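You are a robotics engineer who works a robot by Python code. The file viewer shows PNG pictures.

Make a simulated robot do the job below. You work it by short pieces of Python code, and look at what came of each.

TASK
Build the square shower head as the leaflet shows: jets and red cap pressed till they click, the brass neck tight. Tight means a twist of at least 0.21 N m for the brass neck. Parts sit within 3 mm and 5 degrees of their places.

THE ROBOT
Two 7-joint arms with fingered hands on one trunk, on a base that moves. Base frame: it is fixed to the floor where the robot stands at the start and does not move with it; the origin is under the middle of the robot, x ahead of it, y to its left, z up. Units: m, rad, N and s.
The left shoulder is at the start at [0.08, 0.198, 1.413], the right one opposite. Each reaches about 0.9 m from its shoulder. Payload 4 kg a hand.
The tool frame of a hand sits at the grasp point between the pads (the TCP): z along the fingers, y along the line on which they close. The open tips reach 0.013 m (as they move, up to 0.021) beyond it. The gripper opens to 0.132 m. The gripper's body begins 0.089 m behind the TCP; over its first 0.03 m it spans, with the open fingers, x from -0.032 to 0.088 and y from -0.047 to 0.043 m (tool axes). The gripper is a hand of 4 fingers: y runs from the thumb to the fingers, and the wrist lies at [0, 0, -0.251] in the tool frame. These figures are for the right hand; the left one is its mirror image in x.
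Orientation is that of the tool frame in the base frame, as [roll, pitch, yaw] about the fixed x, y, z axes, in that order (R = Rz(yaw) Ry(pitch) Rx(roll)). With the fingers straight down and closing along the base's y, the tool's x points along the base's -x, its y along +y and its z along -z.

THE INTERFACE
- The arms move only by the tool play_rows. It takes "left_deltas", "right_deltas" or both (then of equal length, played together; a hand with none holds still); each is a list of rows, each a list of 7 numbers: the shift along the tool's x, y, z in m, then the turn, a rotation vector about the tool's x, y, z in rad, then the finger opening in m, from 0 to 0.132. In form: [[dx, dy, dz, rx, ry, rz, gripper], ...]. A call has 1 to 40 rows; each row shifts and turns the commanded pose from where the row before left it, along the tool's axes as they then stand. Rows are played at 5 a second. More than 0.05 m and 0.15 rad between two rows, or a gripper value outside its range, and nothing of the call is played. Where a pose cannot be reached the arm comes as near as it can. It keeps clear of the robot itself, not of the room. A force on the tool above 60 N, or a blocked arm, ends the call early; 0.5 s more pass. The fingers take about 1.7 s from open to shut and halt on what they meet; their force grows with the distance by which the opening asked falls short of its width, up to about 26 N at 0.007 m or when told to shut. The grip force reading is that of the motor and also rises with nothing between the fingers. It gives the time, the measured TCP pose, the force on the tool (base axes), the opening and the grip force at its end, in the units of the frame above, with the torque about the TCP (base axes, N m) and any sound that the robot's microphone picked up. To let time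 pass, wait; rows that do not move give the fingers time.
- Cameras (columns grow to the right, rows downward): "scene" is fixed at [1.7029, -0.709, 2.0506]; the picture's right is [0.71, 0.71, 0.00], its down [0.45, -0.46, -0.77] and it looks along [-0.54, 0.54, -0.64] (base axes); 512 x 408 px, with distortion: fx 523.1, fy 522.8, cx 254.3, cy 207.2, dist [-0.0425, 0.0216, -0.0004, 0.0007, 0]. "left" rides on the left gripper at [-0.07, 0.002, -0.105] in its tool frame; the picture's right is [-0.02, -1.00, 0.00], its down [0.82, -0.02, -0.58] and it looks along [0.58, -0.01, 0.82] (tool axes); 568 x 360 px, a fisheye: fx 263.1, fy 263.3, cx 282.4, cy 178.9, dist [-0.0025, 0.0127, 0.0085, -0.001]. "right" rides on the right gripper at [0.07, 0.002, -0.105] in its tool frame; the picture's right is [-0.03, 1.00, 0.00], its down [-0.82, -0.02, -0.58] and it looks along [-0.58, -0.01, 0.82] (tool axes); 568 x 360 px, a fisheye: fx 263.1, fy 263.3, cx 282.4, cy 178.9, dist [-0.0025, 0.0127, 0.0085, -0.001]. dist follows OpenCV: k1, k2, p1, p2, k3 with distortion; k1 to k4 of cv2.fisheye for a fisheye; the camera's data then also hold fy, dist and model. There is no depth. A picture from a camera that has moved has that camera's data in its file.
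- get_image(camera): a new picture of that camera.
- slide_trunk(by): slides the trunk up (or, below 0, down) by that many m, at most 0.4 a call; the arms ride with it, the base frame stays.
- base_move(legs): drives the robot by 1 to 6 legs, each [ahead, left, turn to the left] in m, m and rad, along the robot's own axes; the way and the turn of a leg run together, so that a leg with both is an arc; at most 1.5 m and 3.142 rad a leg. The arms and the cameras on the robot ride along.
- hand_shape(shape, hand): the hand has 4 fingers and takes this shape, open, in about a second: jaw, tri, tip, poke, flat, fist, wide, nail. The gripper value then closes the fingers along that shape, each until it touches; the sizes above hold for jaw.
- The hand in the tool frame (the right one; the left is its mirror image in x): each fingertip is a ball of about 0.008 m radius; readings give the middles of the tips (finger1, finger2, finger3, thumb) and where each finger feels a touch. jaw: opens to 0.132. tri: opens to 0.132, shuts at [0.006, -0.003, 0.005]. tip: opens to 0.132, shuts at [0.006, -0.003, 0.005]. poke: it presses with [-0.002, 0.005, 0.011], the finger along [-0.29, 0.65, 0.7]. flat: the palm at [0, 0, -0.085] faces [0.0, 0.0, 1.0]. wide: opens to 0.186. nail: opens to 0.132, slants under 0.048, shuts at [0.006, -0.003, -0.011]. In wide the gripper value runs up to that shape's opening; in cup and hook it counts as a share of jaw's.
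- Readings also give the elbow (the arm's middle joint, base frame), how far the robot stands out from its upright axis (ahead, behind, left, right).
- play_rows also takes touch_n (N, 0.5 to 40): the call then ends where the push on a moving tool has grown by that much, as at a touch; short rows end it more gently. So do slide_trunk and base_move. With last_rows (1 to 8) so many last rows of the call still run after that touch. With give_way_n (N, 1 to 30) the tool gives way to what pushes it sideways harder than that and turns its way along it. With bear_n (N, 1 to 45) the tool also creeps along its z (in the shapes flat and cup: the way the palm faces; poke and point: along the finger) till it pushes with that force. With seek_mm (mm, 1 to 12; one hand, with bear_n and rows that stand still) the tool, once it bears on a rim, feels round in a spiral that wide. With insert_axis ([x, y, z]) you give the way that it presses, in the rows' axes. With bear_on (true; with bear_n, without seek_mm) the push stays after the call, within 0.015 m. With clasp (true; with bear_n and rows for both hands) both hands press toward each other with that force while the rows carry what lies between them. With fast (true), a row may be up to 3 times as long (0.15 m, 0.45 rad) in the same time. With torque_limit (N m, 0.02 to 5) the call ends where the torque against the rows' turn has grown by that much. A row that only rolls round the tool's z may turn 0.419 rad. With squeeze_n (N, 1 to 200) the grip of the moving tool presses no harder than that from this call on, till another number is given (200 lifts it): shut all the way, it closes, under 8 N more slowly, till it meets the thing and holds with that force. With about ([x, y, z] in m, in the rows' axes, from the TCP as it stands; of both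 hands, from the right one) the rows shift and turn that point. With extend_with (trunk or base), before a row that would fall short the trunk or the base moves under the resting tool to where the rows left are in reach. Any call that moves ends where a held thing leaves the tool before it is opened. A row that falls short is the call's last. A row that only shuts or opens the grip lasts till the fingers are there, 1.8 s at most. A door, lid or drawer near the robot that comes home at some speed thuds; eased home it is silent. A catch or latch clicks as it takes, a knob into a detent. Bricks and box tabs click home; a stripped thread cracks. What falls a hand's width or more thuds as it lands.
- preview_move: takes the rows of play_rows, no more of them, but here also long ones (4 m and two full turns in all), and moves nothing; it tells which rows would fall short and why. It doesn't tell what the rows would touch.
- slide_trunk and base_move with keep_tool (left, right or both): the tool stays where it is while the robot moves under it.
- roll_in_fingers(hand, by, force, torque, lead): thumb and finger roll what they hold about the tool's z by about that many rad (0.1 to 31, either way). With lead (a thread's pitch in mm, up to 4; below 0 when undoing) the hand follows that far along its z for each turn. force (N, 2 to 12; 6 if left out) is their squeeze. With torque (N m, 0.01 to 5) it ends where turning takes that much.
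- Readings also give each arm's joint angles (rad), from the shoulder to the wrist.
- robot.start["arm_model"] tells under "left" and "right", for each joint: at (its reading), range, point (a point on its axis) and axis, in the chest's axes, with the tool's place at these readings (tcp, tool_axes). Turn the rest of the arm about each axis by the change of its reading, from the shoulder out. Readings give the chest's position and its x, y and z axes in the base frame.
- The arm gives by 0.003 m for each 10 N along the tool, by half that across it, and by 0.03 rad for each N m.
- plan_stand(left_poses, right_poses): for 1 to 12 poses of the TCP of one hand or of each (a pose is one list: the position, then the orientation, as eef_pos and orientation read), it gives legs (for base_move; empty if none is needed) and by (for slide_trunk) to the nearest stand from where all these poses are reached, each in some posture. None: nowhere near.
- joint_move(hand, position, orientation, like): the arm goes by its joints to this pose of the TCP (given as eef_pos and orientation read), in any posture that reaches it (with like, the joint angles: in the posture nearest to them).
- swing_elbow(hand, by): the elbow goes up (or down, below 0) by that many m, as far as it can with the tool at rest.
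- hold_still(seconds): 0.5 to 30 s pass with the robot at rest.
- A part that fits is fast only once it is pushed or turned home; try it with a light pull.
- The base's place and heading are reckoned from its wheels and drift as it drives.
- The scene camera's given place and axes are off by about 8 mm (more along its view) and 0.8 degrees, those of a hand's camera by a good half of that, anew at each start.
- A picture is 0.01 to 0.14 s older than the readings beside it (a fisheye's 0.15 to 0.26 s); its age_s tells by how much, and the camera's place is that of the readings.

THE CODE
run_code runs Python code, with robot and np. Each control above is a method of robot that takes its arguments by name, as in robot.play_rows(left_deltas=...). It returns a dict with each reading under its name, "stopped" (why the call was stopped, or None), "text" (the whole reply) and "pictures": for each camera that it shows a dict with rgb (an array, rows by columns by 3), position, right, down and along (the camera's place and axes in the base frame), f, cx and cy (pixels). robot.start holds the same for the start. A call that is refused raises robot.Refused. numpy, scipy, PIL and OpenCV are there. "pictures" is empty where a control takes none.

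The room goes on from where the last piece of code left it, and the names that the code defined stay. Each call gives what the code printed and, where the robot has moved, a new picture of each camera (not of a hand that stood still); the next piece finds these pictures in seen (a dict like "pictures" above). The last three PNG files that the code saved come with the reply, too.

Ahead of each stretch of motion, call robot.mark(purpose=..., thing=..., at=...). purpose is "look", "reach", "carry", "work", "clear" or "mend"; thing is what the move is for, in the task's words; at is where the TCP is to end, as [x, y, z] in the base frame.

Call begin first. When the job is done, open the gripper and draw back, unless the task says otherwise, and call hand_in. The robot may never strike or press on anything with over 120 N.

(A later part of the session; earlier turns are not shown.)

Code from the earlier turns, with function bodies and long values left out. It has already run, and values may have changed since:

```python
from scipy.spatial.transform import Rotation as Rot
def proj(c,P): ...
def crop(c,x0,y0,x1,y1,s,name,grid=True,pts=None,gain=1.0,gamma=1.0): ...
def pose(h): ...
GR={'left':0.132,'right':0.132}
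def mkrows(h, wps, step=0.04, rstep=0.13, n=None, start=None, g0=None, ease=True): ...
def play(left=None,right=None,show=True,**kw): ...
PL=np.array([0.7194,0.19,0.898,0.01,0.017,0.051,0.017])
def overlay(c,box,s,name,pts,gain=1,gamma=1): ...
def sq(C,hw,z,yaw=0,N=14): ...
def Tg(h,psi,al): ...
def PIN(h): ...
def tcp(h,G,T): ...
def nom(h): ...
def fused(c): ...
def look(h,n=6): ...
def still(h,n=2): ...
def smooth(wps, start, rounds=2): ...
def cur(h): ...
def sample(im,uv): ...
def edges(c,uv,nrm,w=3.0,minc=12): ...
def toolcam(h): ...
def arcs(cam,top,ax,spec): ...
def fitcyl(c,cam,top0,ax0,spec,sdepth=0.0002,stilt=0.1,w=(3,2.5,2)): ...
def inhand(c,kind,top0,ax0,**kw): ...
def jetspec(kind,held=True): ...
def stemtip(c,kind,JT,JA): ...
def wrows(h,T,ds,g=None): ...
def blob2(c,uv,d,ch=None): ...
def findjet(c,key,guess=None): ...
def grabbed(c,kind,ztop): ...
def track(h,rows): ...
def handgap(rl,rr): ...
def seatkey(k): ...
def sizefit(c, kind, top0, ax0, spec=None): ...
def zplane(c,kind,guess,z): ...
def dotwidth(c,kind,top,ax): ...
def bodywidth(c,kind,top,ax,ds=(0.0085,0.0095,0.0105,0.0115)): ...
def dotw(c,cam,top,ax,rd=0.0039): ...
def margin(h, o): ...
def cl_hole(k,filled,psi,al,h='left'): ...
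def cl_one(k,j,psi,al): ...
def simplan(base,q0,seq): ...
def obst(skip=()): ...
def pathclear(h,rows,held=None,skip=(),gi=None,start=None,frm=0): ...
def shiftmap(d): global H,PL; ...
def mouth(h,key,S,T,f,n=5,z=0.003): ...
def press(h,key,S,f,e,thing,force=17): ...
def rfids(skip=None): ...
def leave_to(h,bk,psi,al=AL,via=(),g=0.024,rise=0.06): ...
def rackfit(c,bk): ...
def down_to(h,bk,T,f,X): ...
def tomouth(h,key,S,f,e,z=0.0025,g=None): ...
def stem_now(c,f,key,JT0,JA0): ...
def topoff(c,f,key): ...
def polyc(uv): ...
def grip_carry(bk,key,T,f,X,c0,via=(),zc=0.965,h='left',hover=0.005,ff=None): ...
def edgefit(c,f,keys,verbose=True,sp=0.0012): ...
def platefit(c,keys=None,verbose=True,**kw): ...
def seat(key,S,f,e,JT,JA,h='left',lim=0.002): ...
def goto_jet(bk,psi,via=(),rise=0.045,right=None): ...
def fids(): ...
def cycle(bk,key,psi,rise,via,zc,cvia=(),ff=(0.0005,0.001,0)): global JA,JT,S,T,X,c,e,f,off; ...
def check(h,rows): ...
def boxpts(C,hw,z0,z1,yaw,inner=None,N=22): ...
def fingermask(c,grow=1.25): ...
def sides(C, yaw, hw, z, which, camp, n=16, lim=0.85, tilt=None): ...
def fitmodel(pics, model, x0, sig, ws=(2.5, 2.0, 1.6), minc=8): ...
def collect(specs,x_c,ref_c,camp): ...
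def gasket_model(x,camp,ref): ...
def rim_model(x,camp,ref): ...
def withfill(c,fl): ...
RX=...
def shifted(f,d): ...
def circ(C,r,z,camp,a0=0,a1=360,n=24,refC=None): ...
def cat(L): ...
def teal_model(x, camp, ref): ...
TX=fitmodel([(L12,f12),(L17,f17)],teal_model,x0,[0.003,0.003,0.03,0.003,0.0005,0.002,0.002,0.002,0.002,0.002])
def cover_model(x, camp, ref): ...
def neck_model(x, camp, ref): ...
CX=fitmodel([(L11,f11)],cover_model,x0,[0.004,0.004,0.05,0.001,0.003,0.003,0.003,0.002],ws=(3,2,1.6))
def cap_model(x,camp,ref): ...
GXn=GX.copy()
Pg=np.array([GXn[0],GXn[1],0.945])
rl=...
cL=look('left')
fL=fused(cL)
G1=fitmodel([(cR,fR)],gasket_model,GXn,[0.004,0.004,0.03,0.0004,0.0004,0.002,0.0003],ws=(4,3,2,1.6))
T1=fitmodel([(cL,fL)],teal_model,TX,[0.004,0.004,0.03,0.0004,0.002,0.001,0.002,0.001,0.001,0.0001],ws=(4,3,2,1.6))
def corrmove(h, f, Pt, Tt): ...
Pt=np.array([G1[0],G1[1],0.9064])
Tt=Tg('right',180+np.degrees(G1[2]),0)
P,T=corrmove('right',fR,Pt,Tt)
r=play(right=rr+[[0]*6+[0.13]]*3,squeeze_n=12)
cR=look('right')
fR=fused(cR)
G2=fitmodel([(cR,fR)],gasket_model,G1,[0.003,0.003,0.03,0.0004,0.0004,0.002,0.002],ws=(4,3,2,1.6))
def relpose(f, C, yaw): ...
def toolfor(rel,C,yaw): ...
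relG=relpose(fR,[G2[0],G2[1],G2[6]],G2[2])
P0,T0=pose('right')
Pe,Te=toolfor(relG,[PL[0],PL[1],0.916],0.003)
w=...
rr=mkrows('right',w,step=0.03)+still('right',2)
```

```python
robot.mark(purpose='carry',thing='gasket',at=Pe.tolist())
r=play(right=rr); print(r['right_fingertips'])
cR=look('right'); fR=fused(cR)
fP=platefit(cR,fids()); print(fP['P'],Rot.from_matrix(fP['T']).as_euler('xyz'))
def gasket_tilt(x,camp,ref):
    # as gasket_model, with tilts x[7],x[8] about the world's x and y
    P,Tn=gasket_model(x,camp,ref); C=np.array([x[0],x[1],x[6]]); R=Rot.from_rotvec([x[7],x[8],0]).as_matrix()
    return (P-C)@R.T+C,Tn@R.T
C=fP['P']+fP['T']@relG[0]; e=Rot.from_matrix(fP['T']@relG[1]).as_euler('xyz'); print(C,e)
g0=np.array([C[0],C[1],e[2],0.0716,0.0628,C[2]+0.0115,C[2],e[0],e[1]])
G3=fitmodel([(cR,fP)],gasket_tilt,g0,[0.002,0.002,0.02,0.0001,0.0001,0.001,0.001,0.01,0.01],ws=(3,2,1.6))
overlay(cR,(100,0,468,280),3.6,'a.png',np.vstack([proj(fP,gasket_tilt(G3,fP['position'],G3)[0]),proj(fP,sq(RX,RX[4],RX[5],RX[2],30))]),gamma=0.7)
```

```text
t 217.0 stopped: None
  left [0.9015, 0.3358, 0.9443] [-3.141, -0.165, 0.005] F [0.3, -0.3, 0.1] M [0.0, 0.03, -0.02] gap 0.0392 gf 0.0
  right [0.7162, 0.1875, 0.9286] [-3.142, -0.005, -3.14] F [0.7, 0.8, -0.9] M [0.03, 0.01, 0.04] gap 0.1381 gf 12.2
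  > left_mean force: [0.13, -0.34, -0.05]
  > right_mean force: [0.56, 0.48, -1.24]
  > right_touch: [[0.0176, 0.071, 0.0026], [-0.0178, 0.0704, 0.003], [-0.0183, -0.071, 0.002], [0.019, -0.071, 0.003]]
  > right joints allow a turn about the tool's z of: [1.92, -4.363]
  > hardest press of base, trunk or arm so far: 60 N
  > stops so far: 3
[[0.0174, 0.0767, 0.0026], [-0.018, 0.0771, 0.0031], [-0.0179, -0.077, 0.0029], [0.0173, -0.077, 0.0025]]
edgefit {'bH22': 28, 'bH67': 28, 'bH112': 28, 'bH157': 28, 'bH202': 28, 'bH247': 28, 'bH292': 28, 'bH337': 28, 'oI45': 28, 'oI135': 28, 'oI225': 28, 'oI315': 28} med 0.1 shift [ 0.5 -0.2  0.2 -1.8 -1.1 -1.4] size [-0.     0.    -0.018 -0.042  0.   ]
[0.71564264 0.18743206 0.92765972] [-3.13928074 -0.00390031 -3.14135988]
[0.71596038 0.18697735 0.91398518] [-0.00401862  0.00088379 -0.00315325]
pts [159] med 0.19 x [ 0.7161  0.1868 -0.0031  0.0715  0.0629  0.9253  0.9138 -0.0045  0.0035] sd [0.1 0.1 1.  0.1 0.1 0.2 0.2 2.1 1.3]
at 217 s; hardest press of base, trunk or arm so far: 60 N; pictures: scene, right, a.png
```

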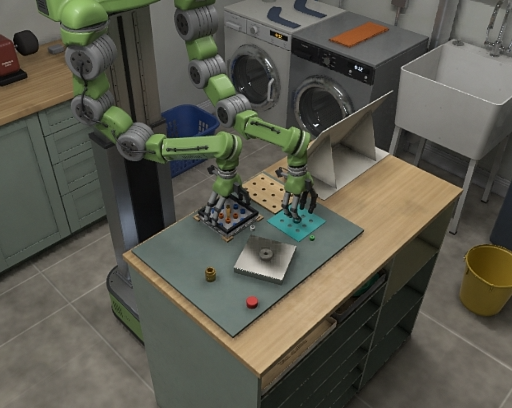

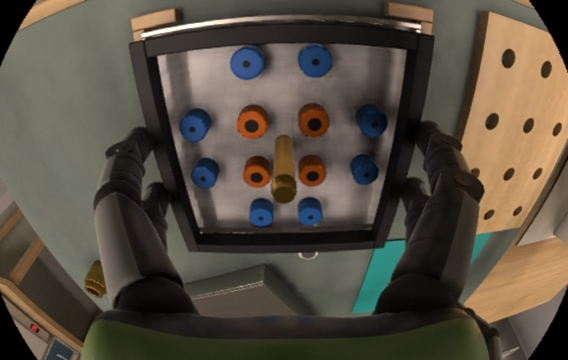

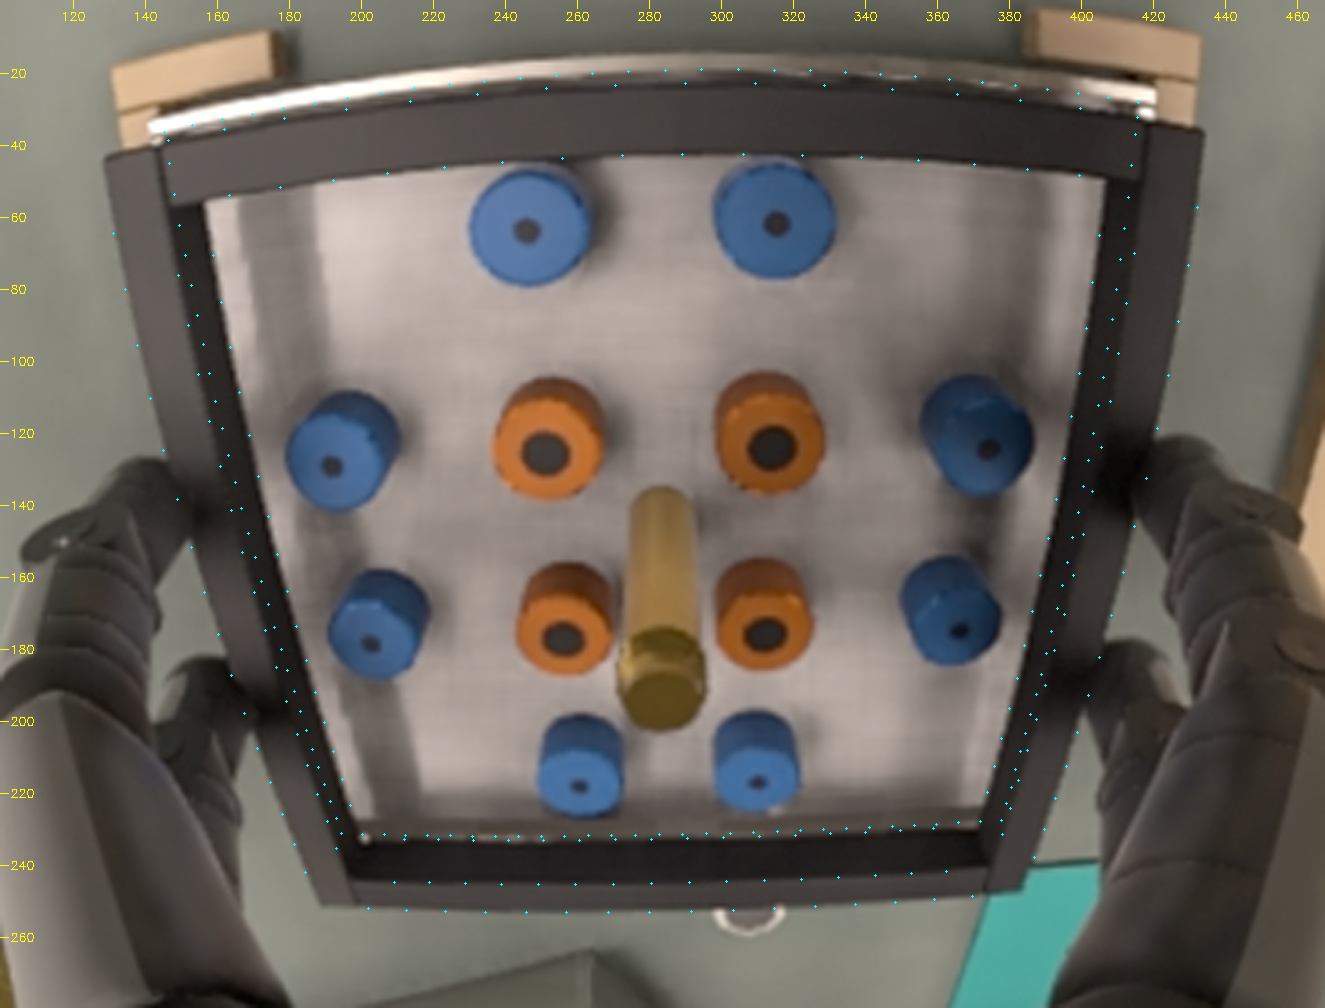

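```python
def nudge(h,d,rv,n=1,g=None,about=None):
    # n rows that shift by d and turn by rv (world axes)
    P,T=pose(h); R=Rot.from_rotvec(rv).as_matrix(); Pn=P+np.array(d)
    if about is not None: Pn=Pn+(R-np.eye(3))@(P-np.array(about))
    return mkrows(h,[(Pn,R@T,GR[h] if g is None else g)],n=n,ease=False),R@T
rows,T=nudge('right',[0.7154-G3[0],0.1866-G3[1],-0.004],[0.003,-0.002,0.0025-G3[2]],n=1)
rows+=wrows('right',T,[(0,0,-0.002)]+[(0,0,-0.0015)]*6)
robot.mark(purpose='carry',thing='gasket',at=[0.7154,0.1866,0.914])
r=play(right=rows,touch_n=3.5)
cR=look('right'); fP=platefit(cR,fids()); print(fP['P'],Rot.from_matrix(fP['T']).as_euler('xyz'))
C=fP['P']+fP['T']@relG[0]; e=Rot.from_matrix(fP['T']@relG[1]).as_euler('xyz'); print(C,e)
g0=np.array([C[0],C[1],e[2],0.0716,0.0628,C[2]+0.0115,C[2],e[0],e[1]])
G4=fitmodel([(cR,fP)],gasket_tilt,g0,[0.002,0.002,0.02,0.0001,0.0001,0.001,0.001,0.02,0.02],ws=(3,2,1.6))
crop(cR,100,0,468,280,3.6,'a.png',gamma=0.7)
```

```text
t 218.8 stopped: None
  left [0.9018, 0.3357, 0.9442] [-3.141, -0.165, 0.005] F [-0.5, 0.5, 0.3] M [0.04, -0.02, 0.02] gap 0.0392 gf 0.1
  right [0.7157, 0.1881, 0.9135] [3.135, 0.004, -3.133] F [0.6, -1.4, 0.4] M [-0.03, -0.01, -0.02] gap 0.1344 gf 12.2
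  > right_touch: [[0.0184, 0.071, 0.0028], [-0.0182, 0.0707, 0.0023], [-0.0174, -0.0716, 0.0016], [0.0183, -0.0715, 0.003]]
  > right joints allow a turn about the tool's z of: [1.745, -4.363]
  > hardest press of base, trunk or arm so far: 60 N
  > stops so far: 3
edgefit {'bH22': 28, 'bH67': 28, 'bH112': 28, 'bH157': 28, 'bH202': 28, 'bH247': 28, 'bH292': 28, 'bH337': 28, 'oI45': 28, 'oI135': 28, 'oI225': 28, 'oI315': 28} med 0.1 shift [ 0.4 -0.   1.9 -1.1  0.1  0.7] size [-0.     0.    -0.017 -0.033  0.   ]
[0.71536217 0.18754981 0.91512123] [ 3.13537207e+00  3.08461684e-03 -3.13192608e+00]
[0.71577858 0.18721572 0.90144585] [ 0.0045376  -0.00607209  0.00625487]
pts [155] med 0.17 x [ 0.7159  0.1869  0.0073  0.0713  0.0628  0.9129  0.9012  0.0049 -0.0024] sd [0.1 0.1 0.9 0.2 0.1 0.2 0.3 2.  1.1]
at 219 s; hardest press of base, trunk or arm so far: 60 N; pictures: scene, right, a.png
```

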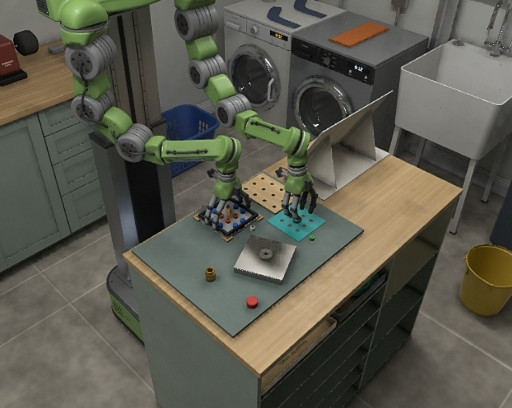

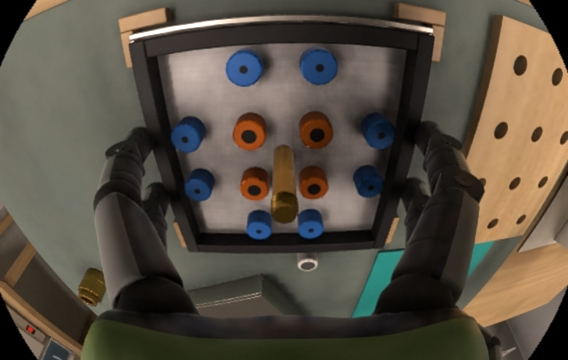

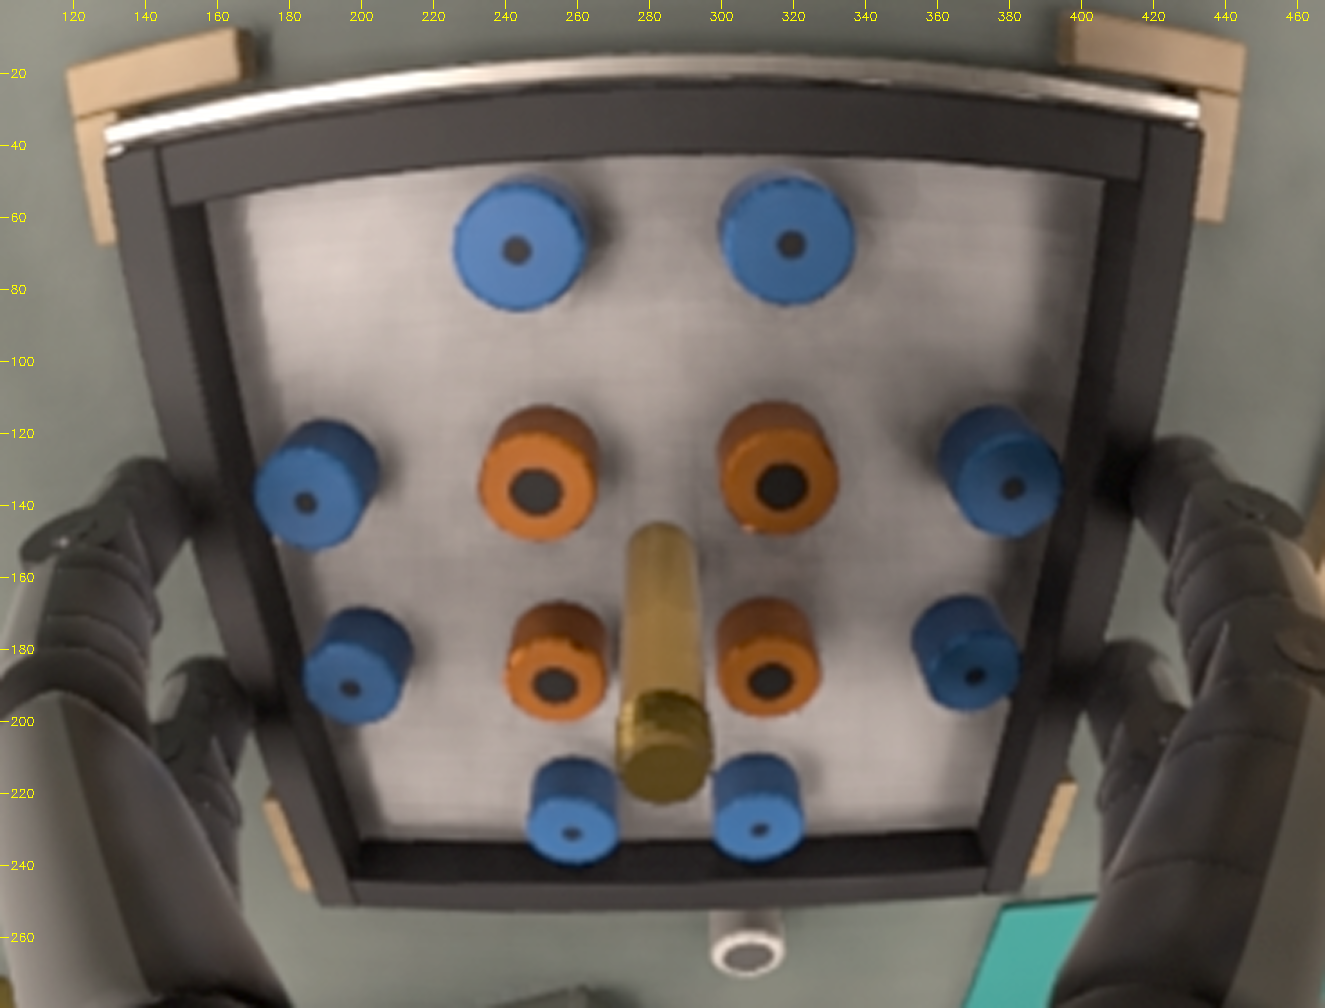

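```python
robot.mark(purpose='clear',thing='gasket',at=[0.7154,0.1866,0.9125])
P,T=pose('right')
rows=wrows('right',T,[(0,-0.0003,-0.0012)])+[[0]*6+[0.158]]*2
r=play(right=rows)
cR=look('right'); fP=platefit(cR,fids()); print(fP['P'])
g0=np.array([0.7155,0.1866,0.003,0.0714,0.0628,0.9105,0.8988,0,0])
G5=fitmodel([(cR,fP)],gasket_tilt,g0,[0.002,0.002,0.02,0.0001,0.0001,0.002,0.002,0.02,0.02],ws=(3,2,1.6))
crop(cR,100,0,468,280,3.6,'a.png',gamma=0.7)
```

```text
t 220.5 stopped: None
  left [0.9017, 0.3359, 0.9442] [-3.141, -0.165, 0.005] F [-0.1, 0.7, 0.4] M [-0.01, 0.03, 0.0] gap 0.0392 gf 0.1
  right [0.7153, 0.1877, 0.9113] [3.135, 0.002, -3.131] F [0.9, 0.5, 0.1] M [0.02, 0.01, -0.01] gap 0.1594 gf 0.0
  > left_mean force: [0.16, -0.05, 0.27]
  > right_mean force: [0.08, 0.03, 0.17]
  > right joints allow a turn about the tool's z of: [1.745, -4.363]
  > hardest press of base, trunk or arm so far: 60 N
  > stops so far: 3
edgefit {'bH22': 28, 'bH67': 28, 'bH112': 28, 'bH157': 28, 'bH202': 28, 'bH247': 28, 'bH292': 28, 'bH337': 28, 'oI45': 28, 'oI135': 28, 'oI225': 28, 'oI315': 28} med 0.1 shift [-0.5 -0.5 -0.3 -0.7 -1.3 -1.3] size [ 0.    -0.    -0.016 -0.029  0.   ]
[0.714957   0.18686794 0.9110365 ]
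pts [161] med 0.19 x [ 7.159e-01  1.870e-01  5.000e-03  7.140e-02  6.270e-02  9.106e-01
  8.990e-01 -3.000e-04  1.200e-03] sd [0.1 0.1 1.  0.1 0.1 0.2 0.2 2.1 1.2]
at 221 s; hardest press of base, trunk or arm so far: 60 N; pictures: scene, right, a.png
```

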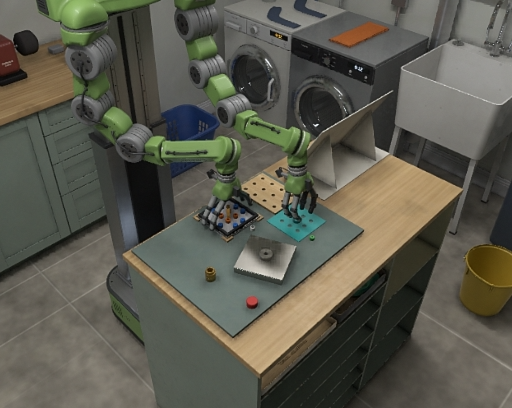

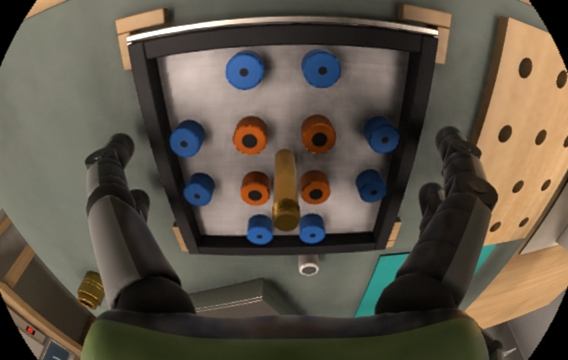

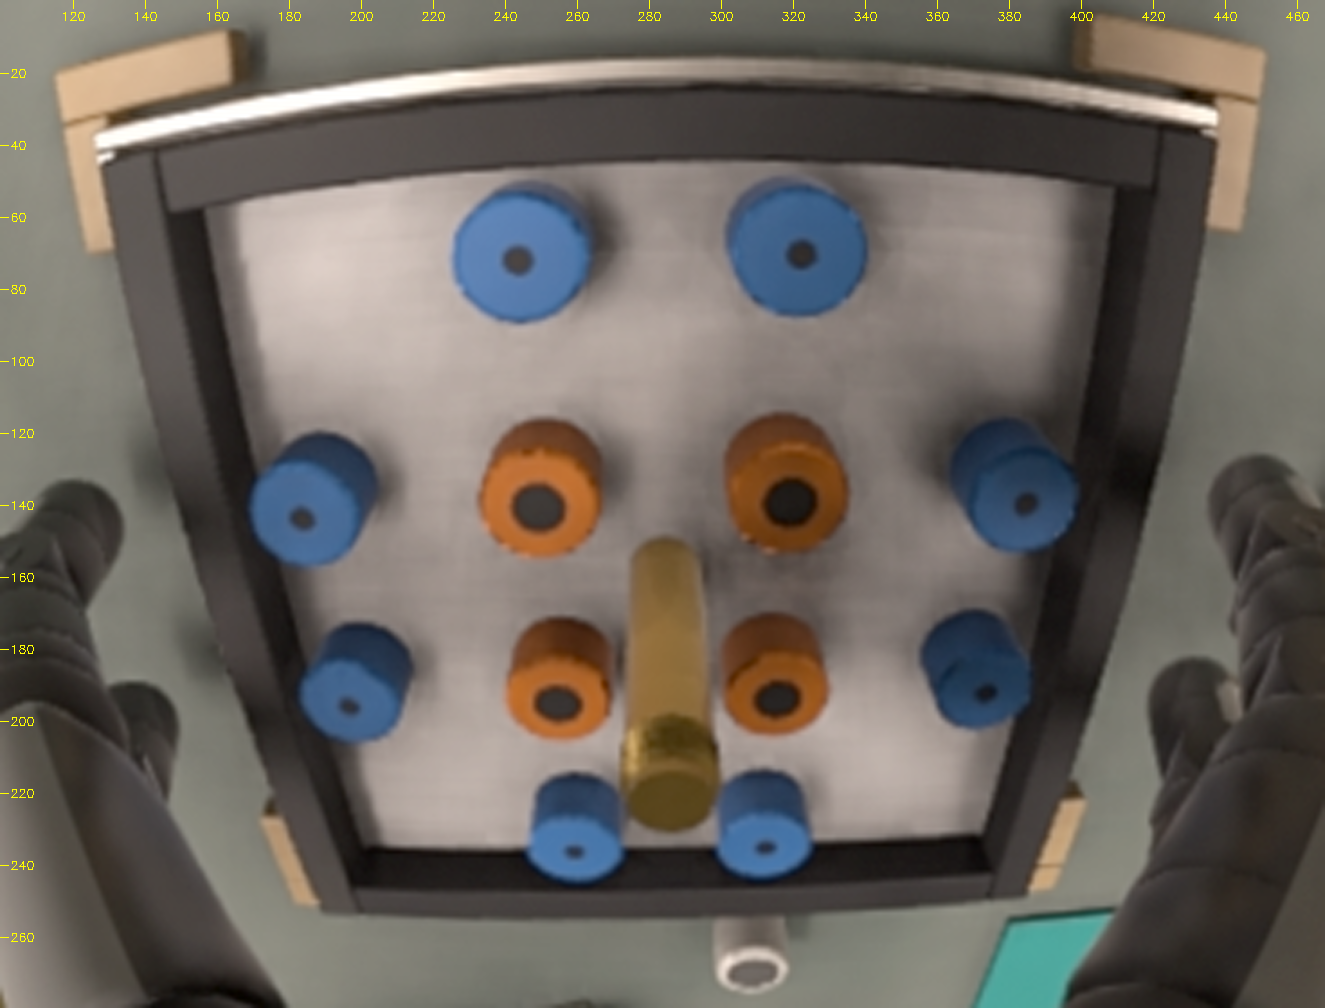

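```python
cL=look('left'); fL=fused(cL)
TX0=TX.copy(); TX0[9]=0.0341
T1=fitmodel([(cL,fL)],teal_model,np.r_[T1[:9],0.0341],[0.004,0.004,0.03,0.0004,0.003,0.001,0.003,0.001,0.001,0.00002],ws=(3,2,1.6)); print(fL['P'])
Tl=Tg('left',180,10); Pt=tcp('left',[T1[0],T1[1],T1[4]+0.014],Tl)
P,T=corrmove('left',fL,Pt,Tl)
P0,T0=pose('right'); Tc=Tg('right',180+np.degrees(CX[2]),10); Pc=np.array([0.938,0.131,0.965])
wr=smooth([(P0+[0,0,0.072],T0,0.16),(np.array([0.83,0.12,0.99]),Tg('right',193,5),0.17),(Pc,Tc,0.176)],cur('right'))
rr=mkrows('right',wr,step=0.035); n=len(rr); rr+=[[0]*6+[0.176]]*2
rl=[[0]*6+[0.04]]*(n-4)+mkrows('left',[(P,T,0.038)],n=4)+[[0]*6+[0.038]]*2
print(check('left',rl),check('right',rr),handgap(rl,rr)); print([np.round(p,3).tolist() for p,_,_ in track('right',rr)])
```

```text
pts [105] med 0.07 x [0.8876 0.3382 0.0025 0.0704 0.8947 0.0129 0.9054 0.0066 0.0072 0.0341] sd [0.2 0.  1.4 0.1 0.3 0.1 0.3 0.1 0.1 0. ]
[0.90210584 0.33493221 0.94419918]
12 rows; every row is in reach | q end [-0.09  0.33  0.43  0.95  0.57 -1.86 -0.88] nearest link point [0.13  0.192] max|q6| 1.98 err 0.0000
12 rows; every row is in reach | q end [-0.22  0.53  0.5   0.66  2.6   1.84  0.77] nearest link point [0.061 0.205] max|q6| 2.46 err 0.0000
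True True [0.07 0.05 0.04 0.03 0.03 0.04 0.04 0.03 0.03 0.03 0.03 0.03]
[[0.715, 0.188, 0.928], [0.718, 0.186, 0.961], [0.737, 0.175, 0.983], [0.766, 0.158, 0.986], [0.794, 0.141, 0.988], [0.825, 0.128, 0.988], [0.857, 0.123, 0.984], [0.89, 0.126, 0.976], [0.922, 0.129, 0.969], [0.938, 0.131, 0.965], [0.938, 0.131, 0.965], [0.938, 0.131, 0.965]]
at 221 s; hardest press of base, trunk or arm so far: 60 N; pictures: scene
```

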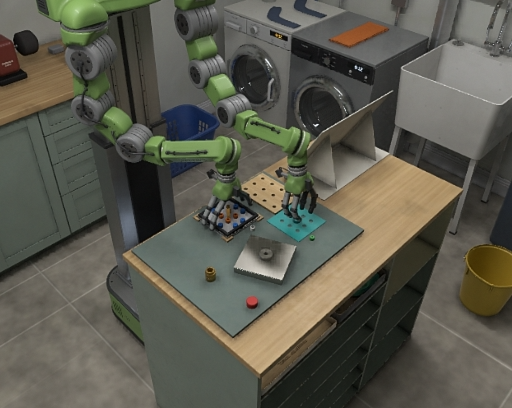

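```python
Pc=np.array([0.925,0.085,0.975])
wr=smooth([(P0+[0,0,0.072],T0,0.16),(np.array([0.82,0.10,0.99]),Tg('right',193,5),0.165),(Pc,Tc,0.172)],cur('right'))
rr=mkrows('right',wr,step=0.035); n=len(rr); rr+=[[0]*6+[0.172]]*2
rl=[[0]*6+[0.04]]*(n-4)+mkrows('left',[(P,T,0.038)],n=4)+[[0]*6+[0.038]]*2
print(check('left',rl),check('right',rr),handgap(rl,rr))
robot.mark(purpose='reach',thing='teal plate (left hand); cover (right hand)',at=Pt.tolist())
r=play(left=rl,right=rr); print(r['left_fingertips'])
cR=look('right'); cL=look('left'); fR=fused(cR); fL=fused(cL)
T2=fitmodel([(cL,fL)],teal_model,T1,[0.004,0.004,0.03,0.0004,0.003,0.001,0.003,0.001,0.001,0.00002],ws=(3,2,1.6)); print(fL['P'],'pinch',fL['P']+fL['T']@PIN('left'))
overlay(cL,(0,0,568,360),2.4,'b.png',proj(fL,teal_model(T2,fL['position'],T2)[0]))
C1=fitmodel([(cR,fR)],cover_model,CX,[0.004,0.004,0.03,0.001,0.003,0.001,0.003,0.001],ws=(5,4,3,2,1.6)); print(fR['P'])
overlay(cR,(0,0,568,360),2.4,'a.png',proj(fR,cover_model(C1,fR['position'],C1)[0]))
```

```text
12 rows; every row is in reach | q end [-0.09  0.33  0.43  0.95  0.57 -1.86 -0.88] nearest link point [0.13  0.192] max|q6| 1.98 err 0.0000
12 rows; every row is in reach | q end [-0.14  0.4   0.62  0.73  2.56  1.94  0.65] nearest link point [0.055 0.207] max|q6| 2.46 err 0.0000
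True True [0.07 0.05 0.04 0.04 0.05 0.06 0.07 0.07 0.07 0.07 0.07 0.07]
t 223.1 stopped: None
  left [0.9034, 0.34, 0.9176] [3.141, -0.176, -0.003] F [-0.5, 0.5, 0.3] M [0.0, -0.01, 0.01] gap 0.0392 gf 0.1
  right [0.923, 0.0821, 0.9759] [-3.137, 0.174, -2.705] F [-0.3, 0.2, -1.0] M [0.0, -0.05, 0.0] gap 0.1725 gf 0.2
  > left_mean force: [0.14, 0.26, -0.01]
  > right_mean force: [0.06, 0.08, -0.08]
  > left joints allow a turn about the tool's z of: [2.094, -4.014]
  > right joints allow a turn about the tool's z of: [2.443, -3.665]
  > hardest press of base, trunk or arm so far: 60 N
  > stops so far: 3
[[-0.0178, 0.0286, 0.0048], [0.0186, 0.0278, 0.0045], [0.0181, -0.0272, 0.0049], [-0.0184, -0.0266, 0.0056]]
pts [98] med 0.1 x [0.8867 0.3389 0.0038 0.0704 0.8952 0.013  0.9058 0.0066 0.0072 0.0341] sd [0.1 0.  1.3 0.1 0.2 0.1 0.2 0.1 0.1 0. ]
[0.90317536 0.340135   0.91694191] pinch [0.88632303 0.34018753 0.90887991]
pts [124] med 0.13 x [0.9419 0.1312 0.4339 0.0755 0.9172 0.021  0.9286 0.0064] sd [0.2 0.2 1.4 0.2 0.4 0.1 0.4 0.1]
[0.92262682 0.08263945 0.97619387]
at 223 s; hardest press of base, trunk or arm so far: 60 N; pictures: scene, right, left, b.png, a.png
```

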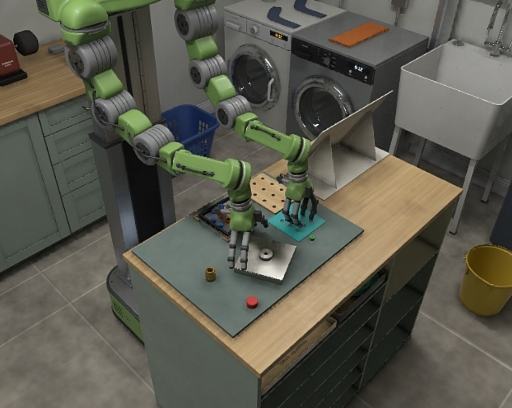

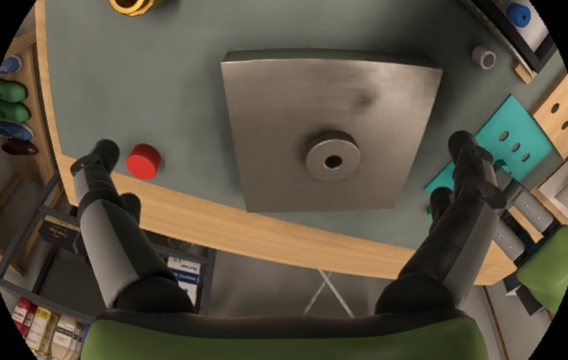

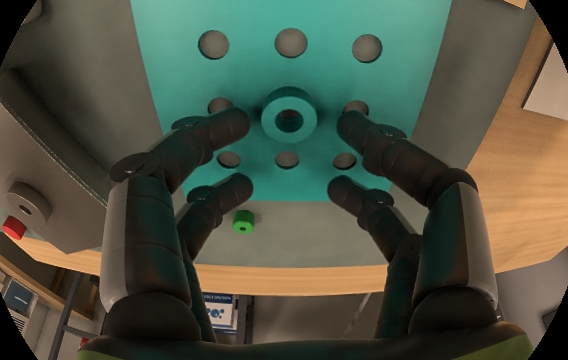

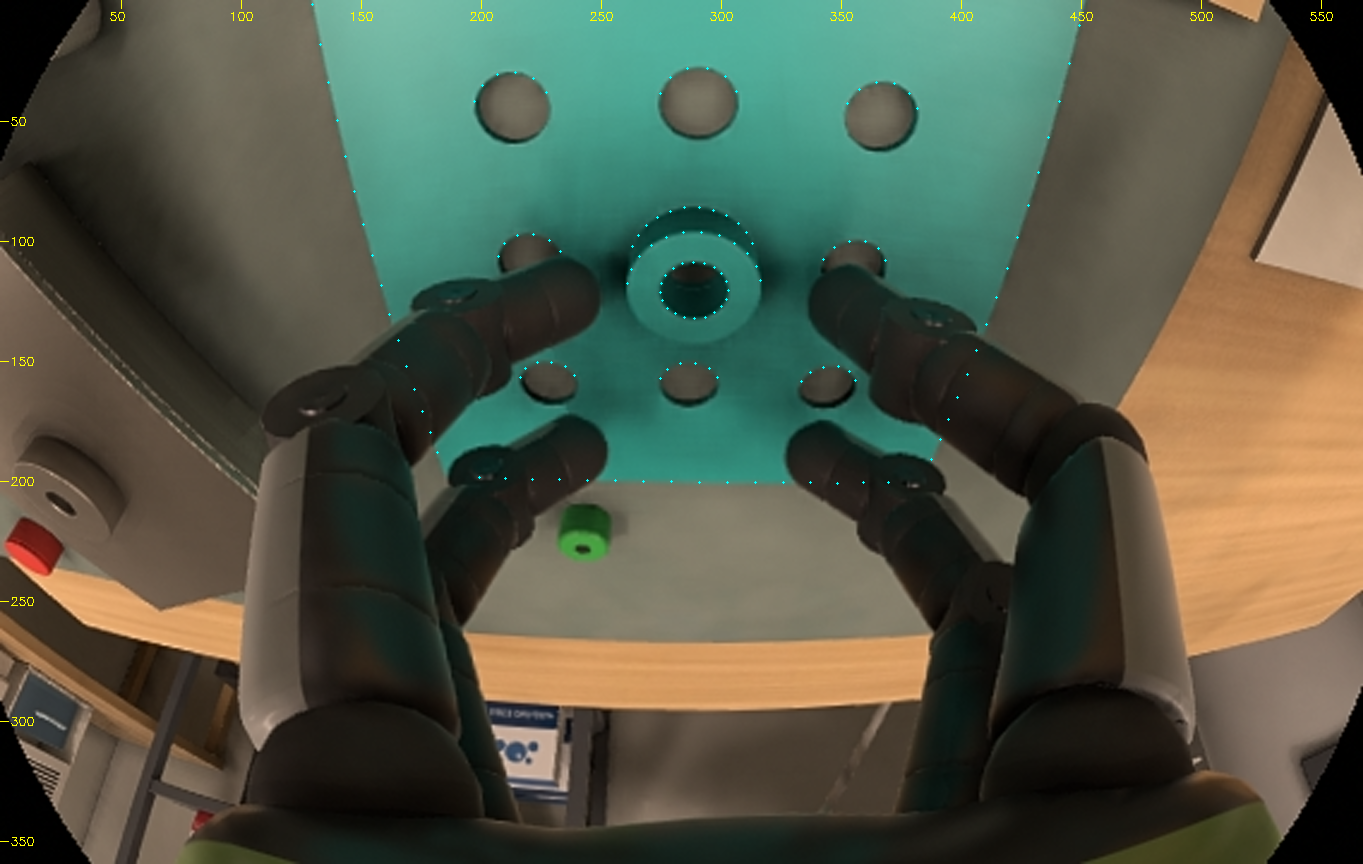

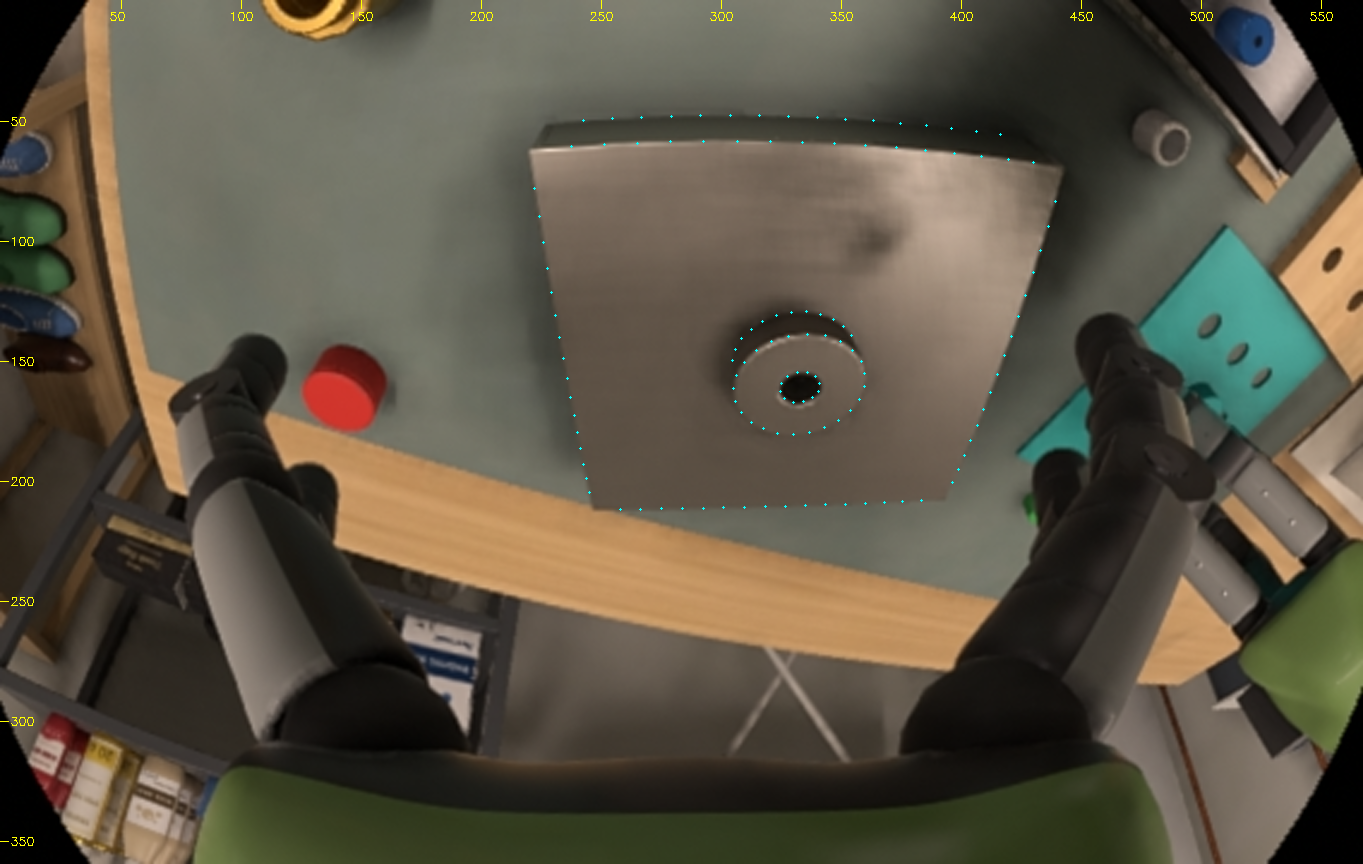

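```python
G=fL['P']+fL['T']@PIN('left'); d=np.array([T2[0],T2[1],T2[4]+0.0088])-G; print(d)
P,T=pose('left'); robot.mark(purpose='reach',thing='teal plate',at=(P+d).tolist())
r=play(left=wrows('left',T,[(d[0],d[1],d[2]*0.5),(0,0,d[2]*0.3),(0,0,d[2]*0.2)])+still('left',1),touch_n=3)
cL=look('left'); fL=fused(cL)
T3=fitmodel([(cL,fL)],teal_model,T2,[0.004,0.004,0.03,0.0004,0.003,0.001,0.003,0.001,0.001,0.00002],ws=(3,2,1.6)); G=fL['P']+fL['T']@PIN('left'); print('pinch-plate',(G-[T3[0],T3[1],T3[4]])*1000)
```

```text
[ 0.00041626 -0.00129933 -0.00484111]
t 224.2 stopped: None
  left [0.9043, 0.3375, 0.9133] [3.141, -0.174, -0.003] F [-0.3, 0.7, -0.3] M [0.0, 0.0, 0.0] gap 0.0392 gf 0.1
  right [0.9233, 0.0825, 0.9756] [-3.137, 0.174, -2.705] F [0.0, -0.5, 0.4] M [0.01, 0.02, 0.02] gap 0.1725 gf 0.0
  > left joints allow a turn about the tool's z of: [2.094, -4.014]
  > hardest press of base, trunk or arm so far: 60 N
  > stops so far: 3
pts [97] med 0.08 x [0.8865 0.339  0.004  0.0704 0.8954 0.013  0.906  0.0066 0.0072 0.0341] sd [0.1 0.  1.2 0.1 0.2 0.1 0.2 0.  0.1 0. ]
pinch-plate [ 0.54493425 -1.22232018  8.99198381]
at 224 s; hardest press of base, trunk or arm so far: 60 N; pictures: scene, left
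```

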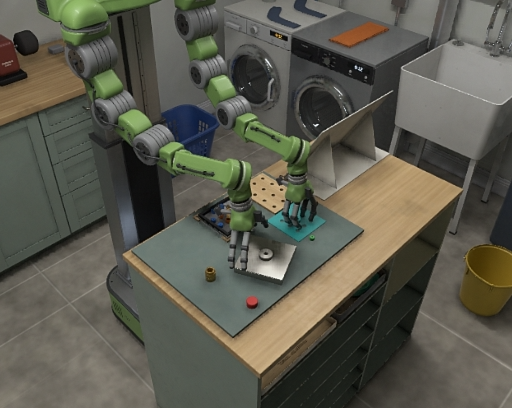

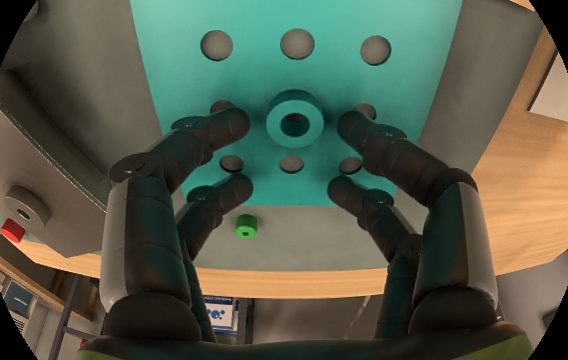

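```python
r=play(left=[[0]*6+[0.012]]*3,squeeze_n=16); print(r['left_fingertips'])
cL=look('left'); fL=fused(cL)
def tilted(model,zi):
    def m(x,camp,ref):
        P,Tn=model(x[:-2],camp,ref[:-2]); C=np.array([x[0],x[1],x[zi]]); R=Rot.from_rotvec([x[-2],x[-1],0]).as_matrix()
        return (P-C)@R.T+C,Tn@R.T
    return m
def teal_free(x,camp,ref):
    # cx,cy,yaw,ztop (sizes fixed)
    def full(y): return np.array([y[0],y[1],y[2],0.0704,y[3],0.013,y[3]+0.0106,0.0066,0.0072,0.0341])
    x=full(x); ref=full(ref); sp=lambda y:[(y[3],y[4],'notfacing'),(y[3],y[4]-0.0015,'facing')]
    L=[collect((sp(x),sp(ref)),x[:3],ref[:3],camp)]
    L.append(circ(x[:2],x[5],x[6],camp,-50,50,8,ref)); L.append(circ(x[:2],x[5],x[4],camp,-50,50,8,ref)); L.append(circ(x[:2],x[7],x[6],camp,0,360,20,ref))
    R=np.array([[np.cos(x[2]),-np.sin(x[2])],[np.sin(x[2]),np.cos(x[2])]])
    for i in(-1,0,1):
        for j in(-1,0,1):
            if i or j: L.append(circ(x[:2]+R@np.array([i,j])*x[9],x[8],x[4],camp,-70,70,8,ref))
    return cat(L)
teal6=tilted(teal_free,3)
def tealfit(c,f,x0,ws=(4,3,2,1.6),name='b.png'):
    x=fitmodel([(c,f)],teal6,np.array(x0,float),[0.004,0.004,0.04,0.004,0.05,0.05],ws=ws)
    if name: overlay(c,(0,0,568,360),2.4,name,proj(f,teal6(x,f['position'],x)[0]))
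    return x
def rel6(f,x,zi=3):
    R=Rot.from_rotvec([x[-2],x[-1],0]).as_matrix()@Rot.from_euler('z',x[2]).as_matrix()
    return f['T'].T@(np.array([x[0],x[1],x[zi]])-f['P']), f['T'].T@R
def from_rel(f,rel):
    C=f['P']+f['T']@rel[0]; R=f['T']@rel[1]; n=R[:,2]; rv=np.array([-n[1],n[0],0]); Ry=Rot.from_rotvec(-rv).as_matrix()@R
    return np.array([C[0],C[1],np.arctan2(Ry[1,0],Ry[0,0]),C[2],rv[0],rv[1]])
T4=tealfit(cL,fL,[T3[0],T3[1],T3[2],T3[4],0,0]); relT=rel6(fL,T4); print(relT[0])
```

```text
t 225.7 stopped: None
  left [0.9042, 0.3379, 0.9145] [3.139, -0.175, -0.003] F [0.2, 0.2, 2.6] M [-0.13, 0.06, -0.01] gap 0.0215 gf 13.4
  right [0.9231, 0.0825, 0.9756] [-3.137, 0.174, -2.705] F [0.4, 0.2, 0.8] M [0.02, 0.01, 0.01] gap 0.1725 gf 0.0
  > left_mean force: [-0.06, 0.19, 1.03]
  > left_touch: [[-0.0224, 0.0229, 0.0145], -, -, [-0.0199, -0.0176, 0.0057]]
  > right_mean force: [-0.04, -0.07, -0.07]
  > left joints allow a turn about the tool's z of: [2.094, -4.014]
  > hardest press of base, trunk or arm so far: 60 N
  > stops so far: 3
[[-0.0177, 0.0237, 0.0073], [0.0182, 0.0063, 0.0003], [0.0182, -0.0049, 0.0011], [-0.019, -0.0217, 0.006]]
pts [57] med 0.25 x [ 0.8879  0.3412  0.0091  0.8939 -0.0032 -0.0064] sd [0.1 0.1 3.1 0.3 5.3 4.7]
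[-0.01932189 -0.00330758  0.01695387]
at 226 s; hardest press of base, trunk or arm so far: 60 N; pictures: scene, left, b.png
```

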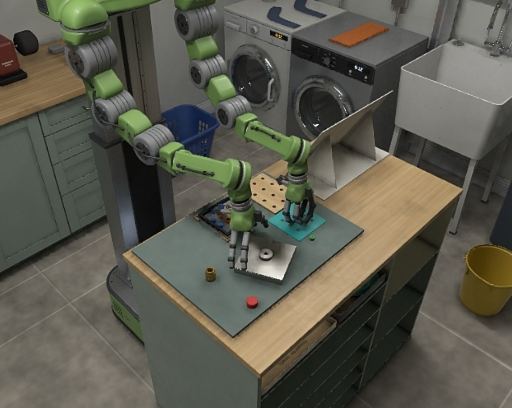

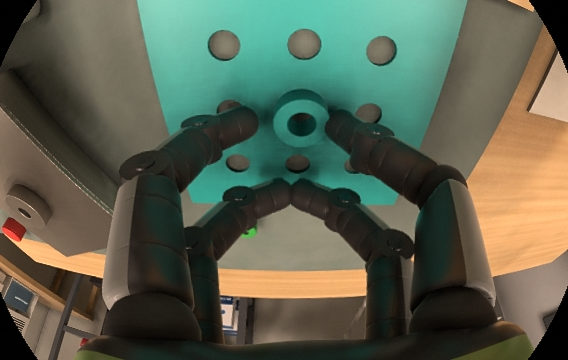

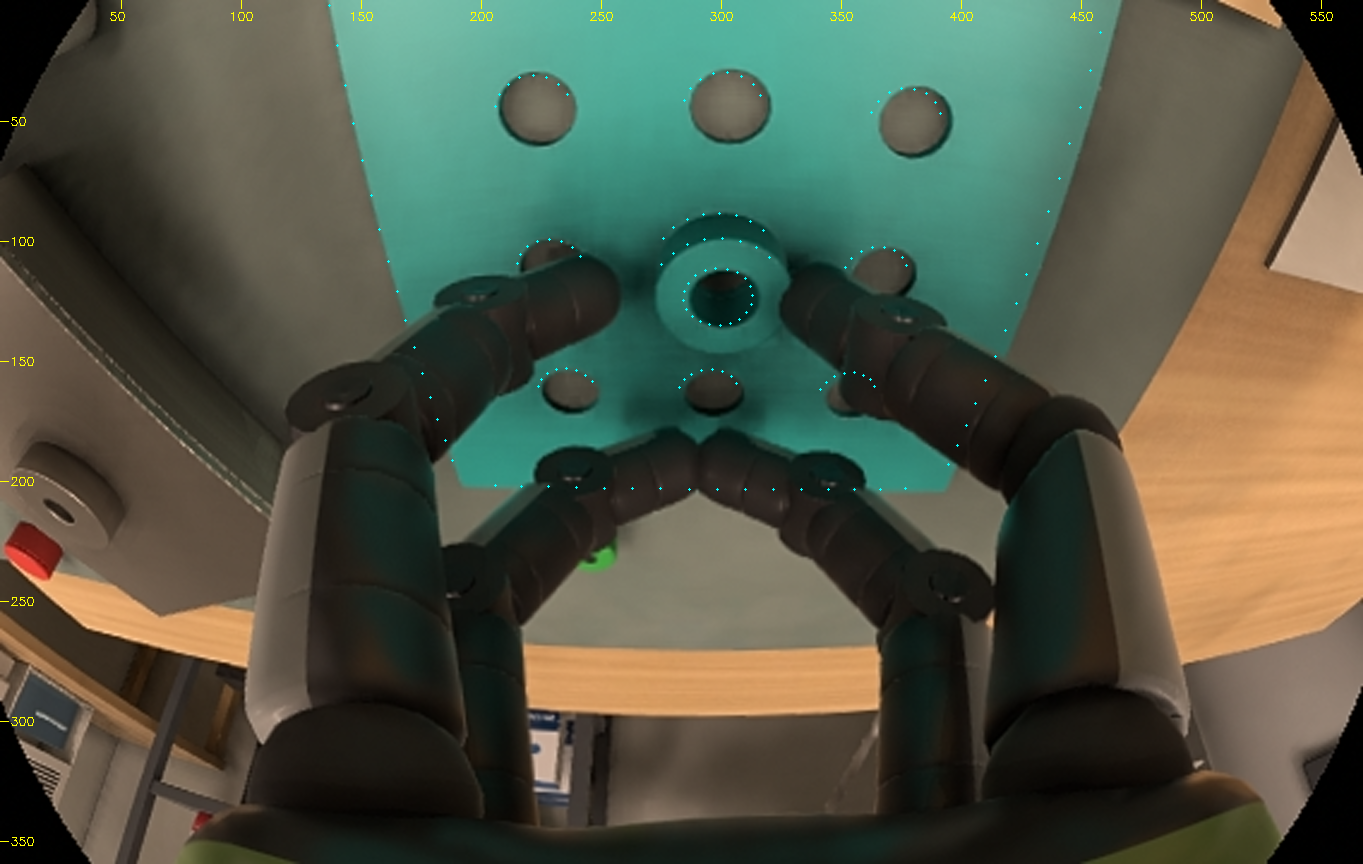

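```python
T4=tealfit(cL,fL,[0.8875,0.3425,0.004,0.8955,0,0],name=None); relT=rel6(fL,T4); print(relT[0])
G=fL['P']+fL['T']@PIN('left'); print((G-[T4[0],T4[1],T4[3]])*1000)
P,T=pose('left'); robot.mark(purpose='mend',thing='teal plate',at=(P+[0,T4[1]-G[1],-0.001]).tolist())
r=play(left=[[0]*6+[0.032]]+wrows('left',T,[(T4[0]-G[0],T4[1]-G[1],0.0)],0.032)+[[0]*6+[0.032]]*2); print(r['left_fingertips'])
cL=look('left'); fL=fused(cL); T5=tealfit(cL,fL,T4); G=fL['P']+fL['T']@PIN('left'); print((G-[T5[0],T5[1],T5[3]])*1000)
```

```text
pts [90] med 0.11 x [ 0.8867  0.3423  0.0109  0.8961  0.002  -0.0046] sd [0.1 0.  1.5 0.1 1.8 2.4]
[-0.02010669 -0.00441487  0.01453762]
[ 0.40141507 -4.37750654  9.7760754 ]
t 227.6 stopped: None
  left [0.905, 0.342, 0.9115] [3.141, -0.174, -0.003] F [0.1, -0.1, 0.3] M [-0.02, -0.01, 0.02] gap 0.0321 gf 0.1
  right [0.9233, 0.0826, 0.9756] [-3.137, 0.174, -2.705] F [-0.2, 0.1, 0.4] M [-0.01, 0.01, 0.04] gap 0.1725 gf 0.1
  > left_mean force: [-0.06, -0.36, 0.3]
  > left_touch: [[-0.0234, 0.0256, 0.015], -, -, [-0.018, -0.0275, 0.0144]]
  > right_mean force: [0.1, -0.21, 0.23]
  > left joints allow a turn about the tool's z of: [2.094, -4.014]
  > hardest press of base, trunk or arm so far: 60 N
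  > stops so far: 3
[[-0.0182, 0.0259, 0.0062], [0.0185, 0.0191, 0.0028], [0.0181, -0.019, 0.0028], [-0.0194, -0.026, 0.0056]]
pts [93] med 0.08 x [ 0.887   0.3433  0.0103  0.8958  0.0024 -0.0011] sd [0.1 0.  1.4 0.1 1.6 1.5]
[ 0.51782091 -1.90897203  8.35067273]
at 228 s; hardest press of base, trunk or arm so far: 60 N; pictures: scene, left, b.png
```

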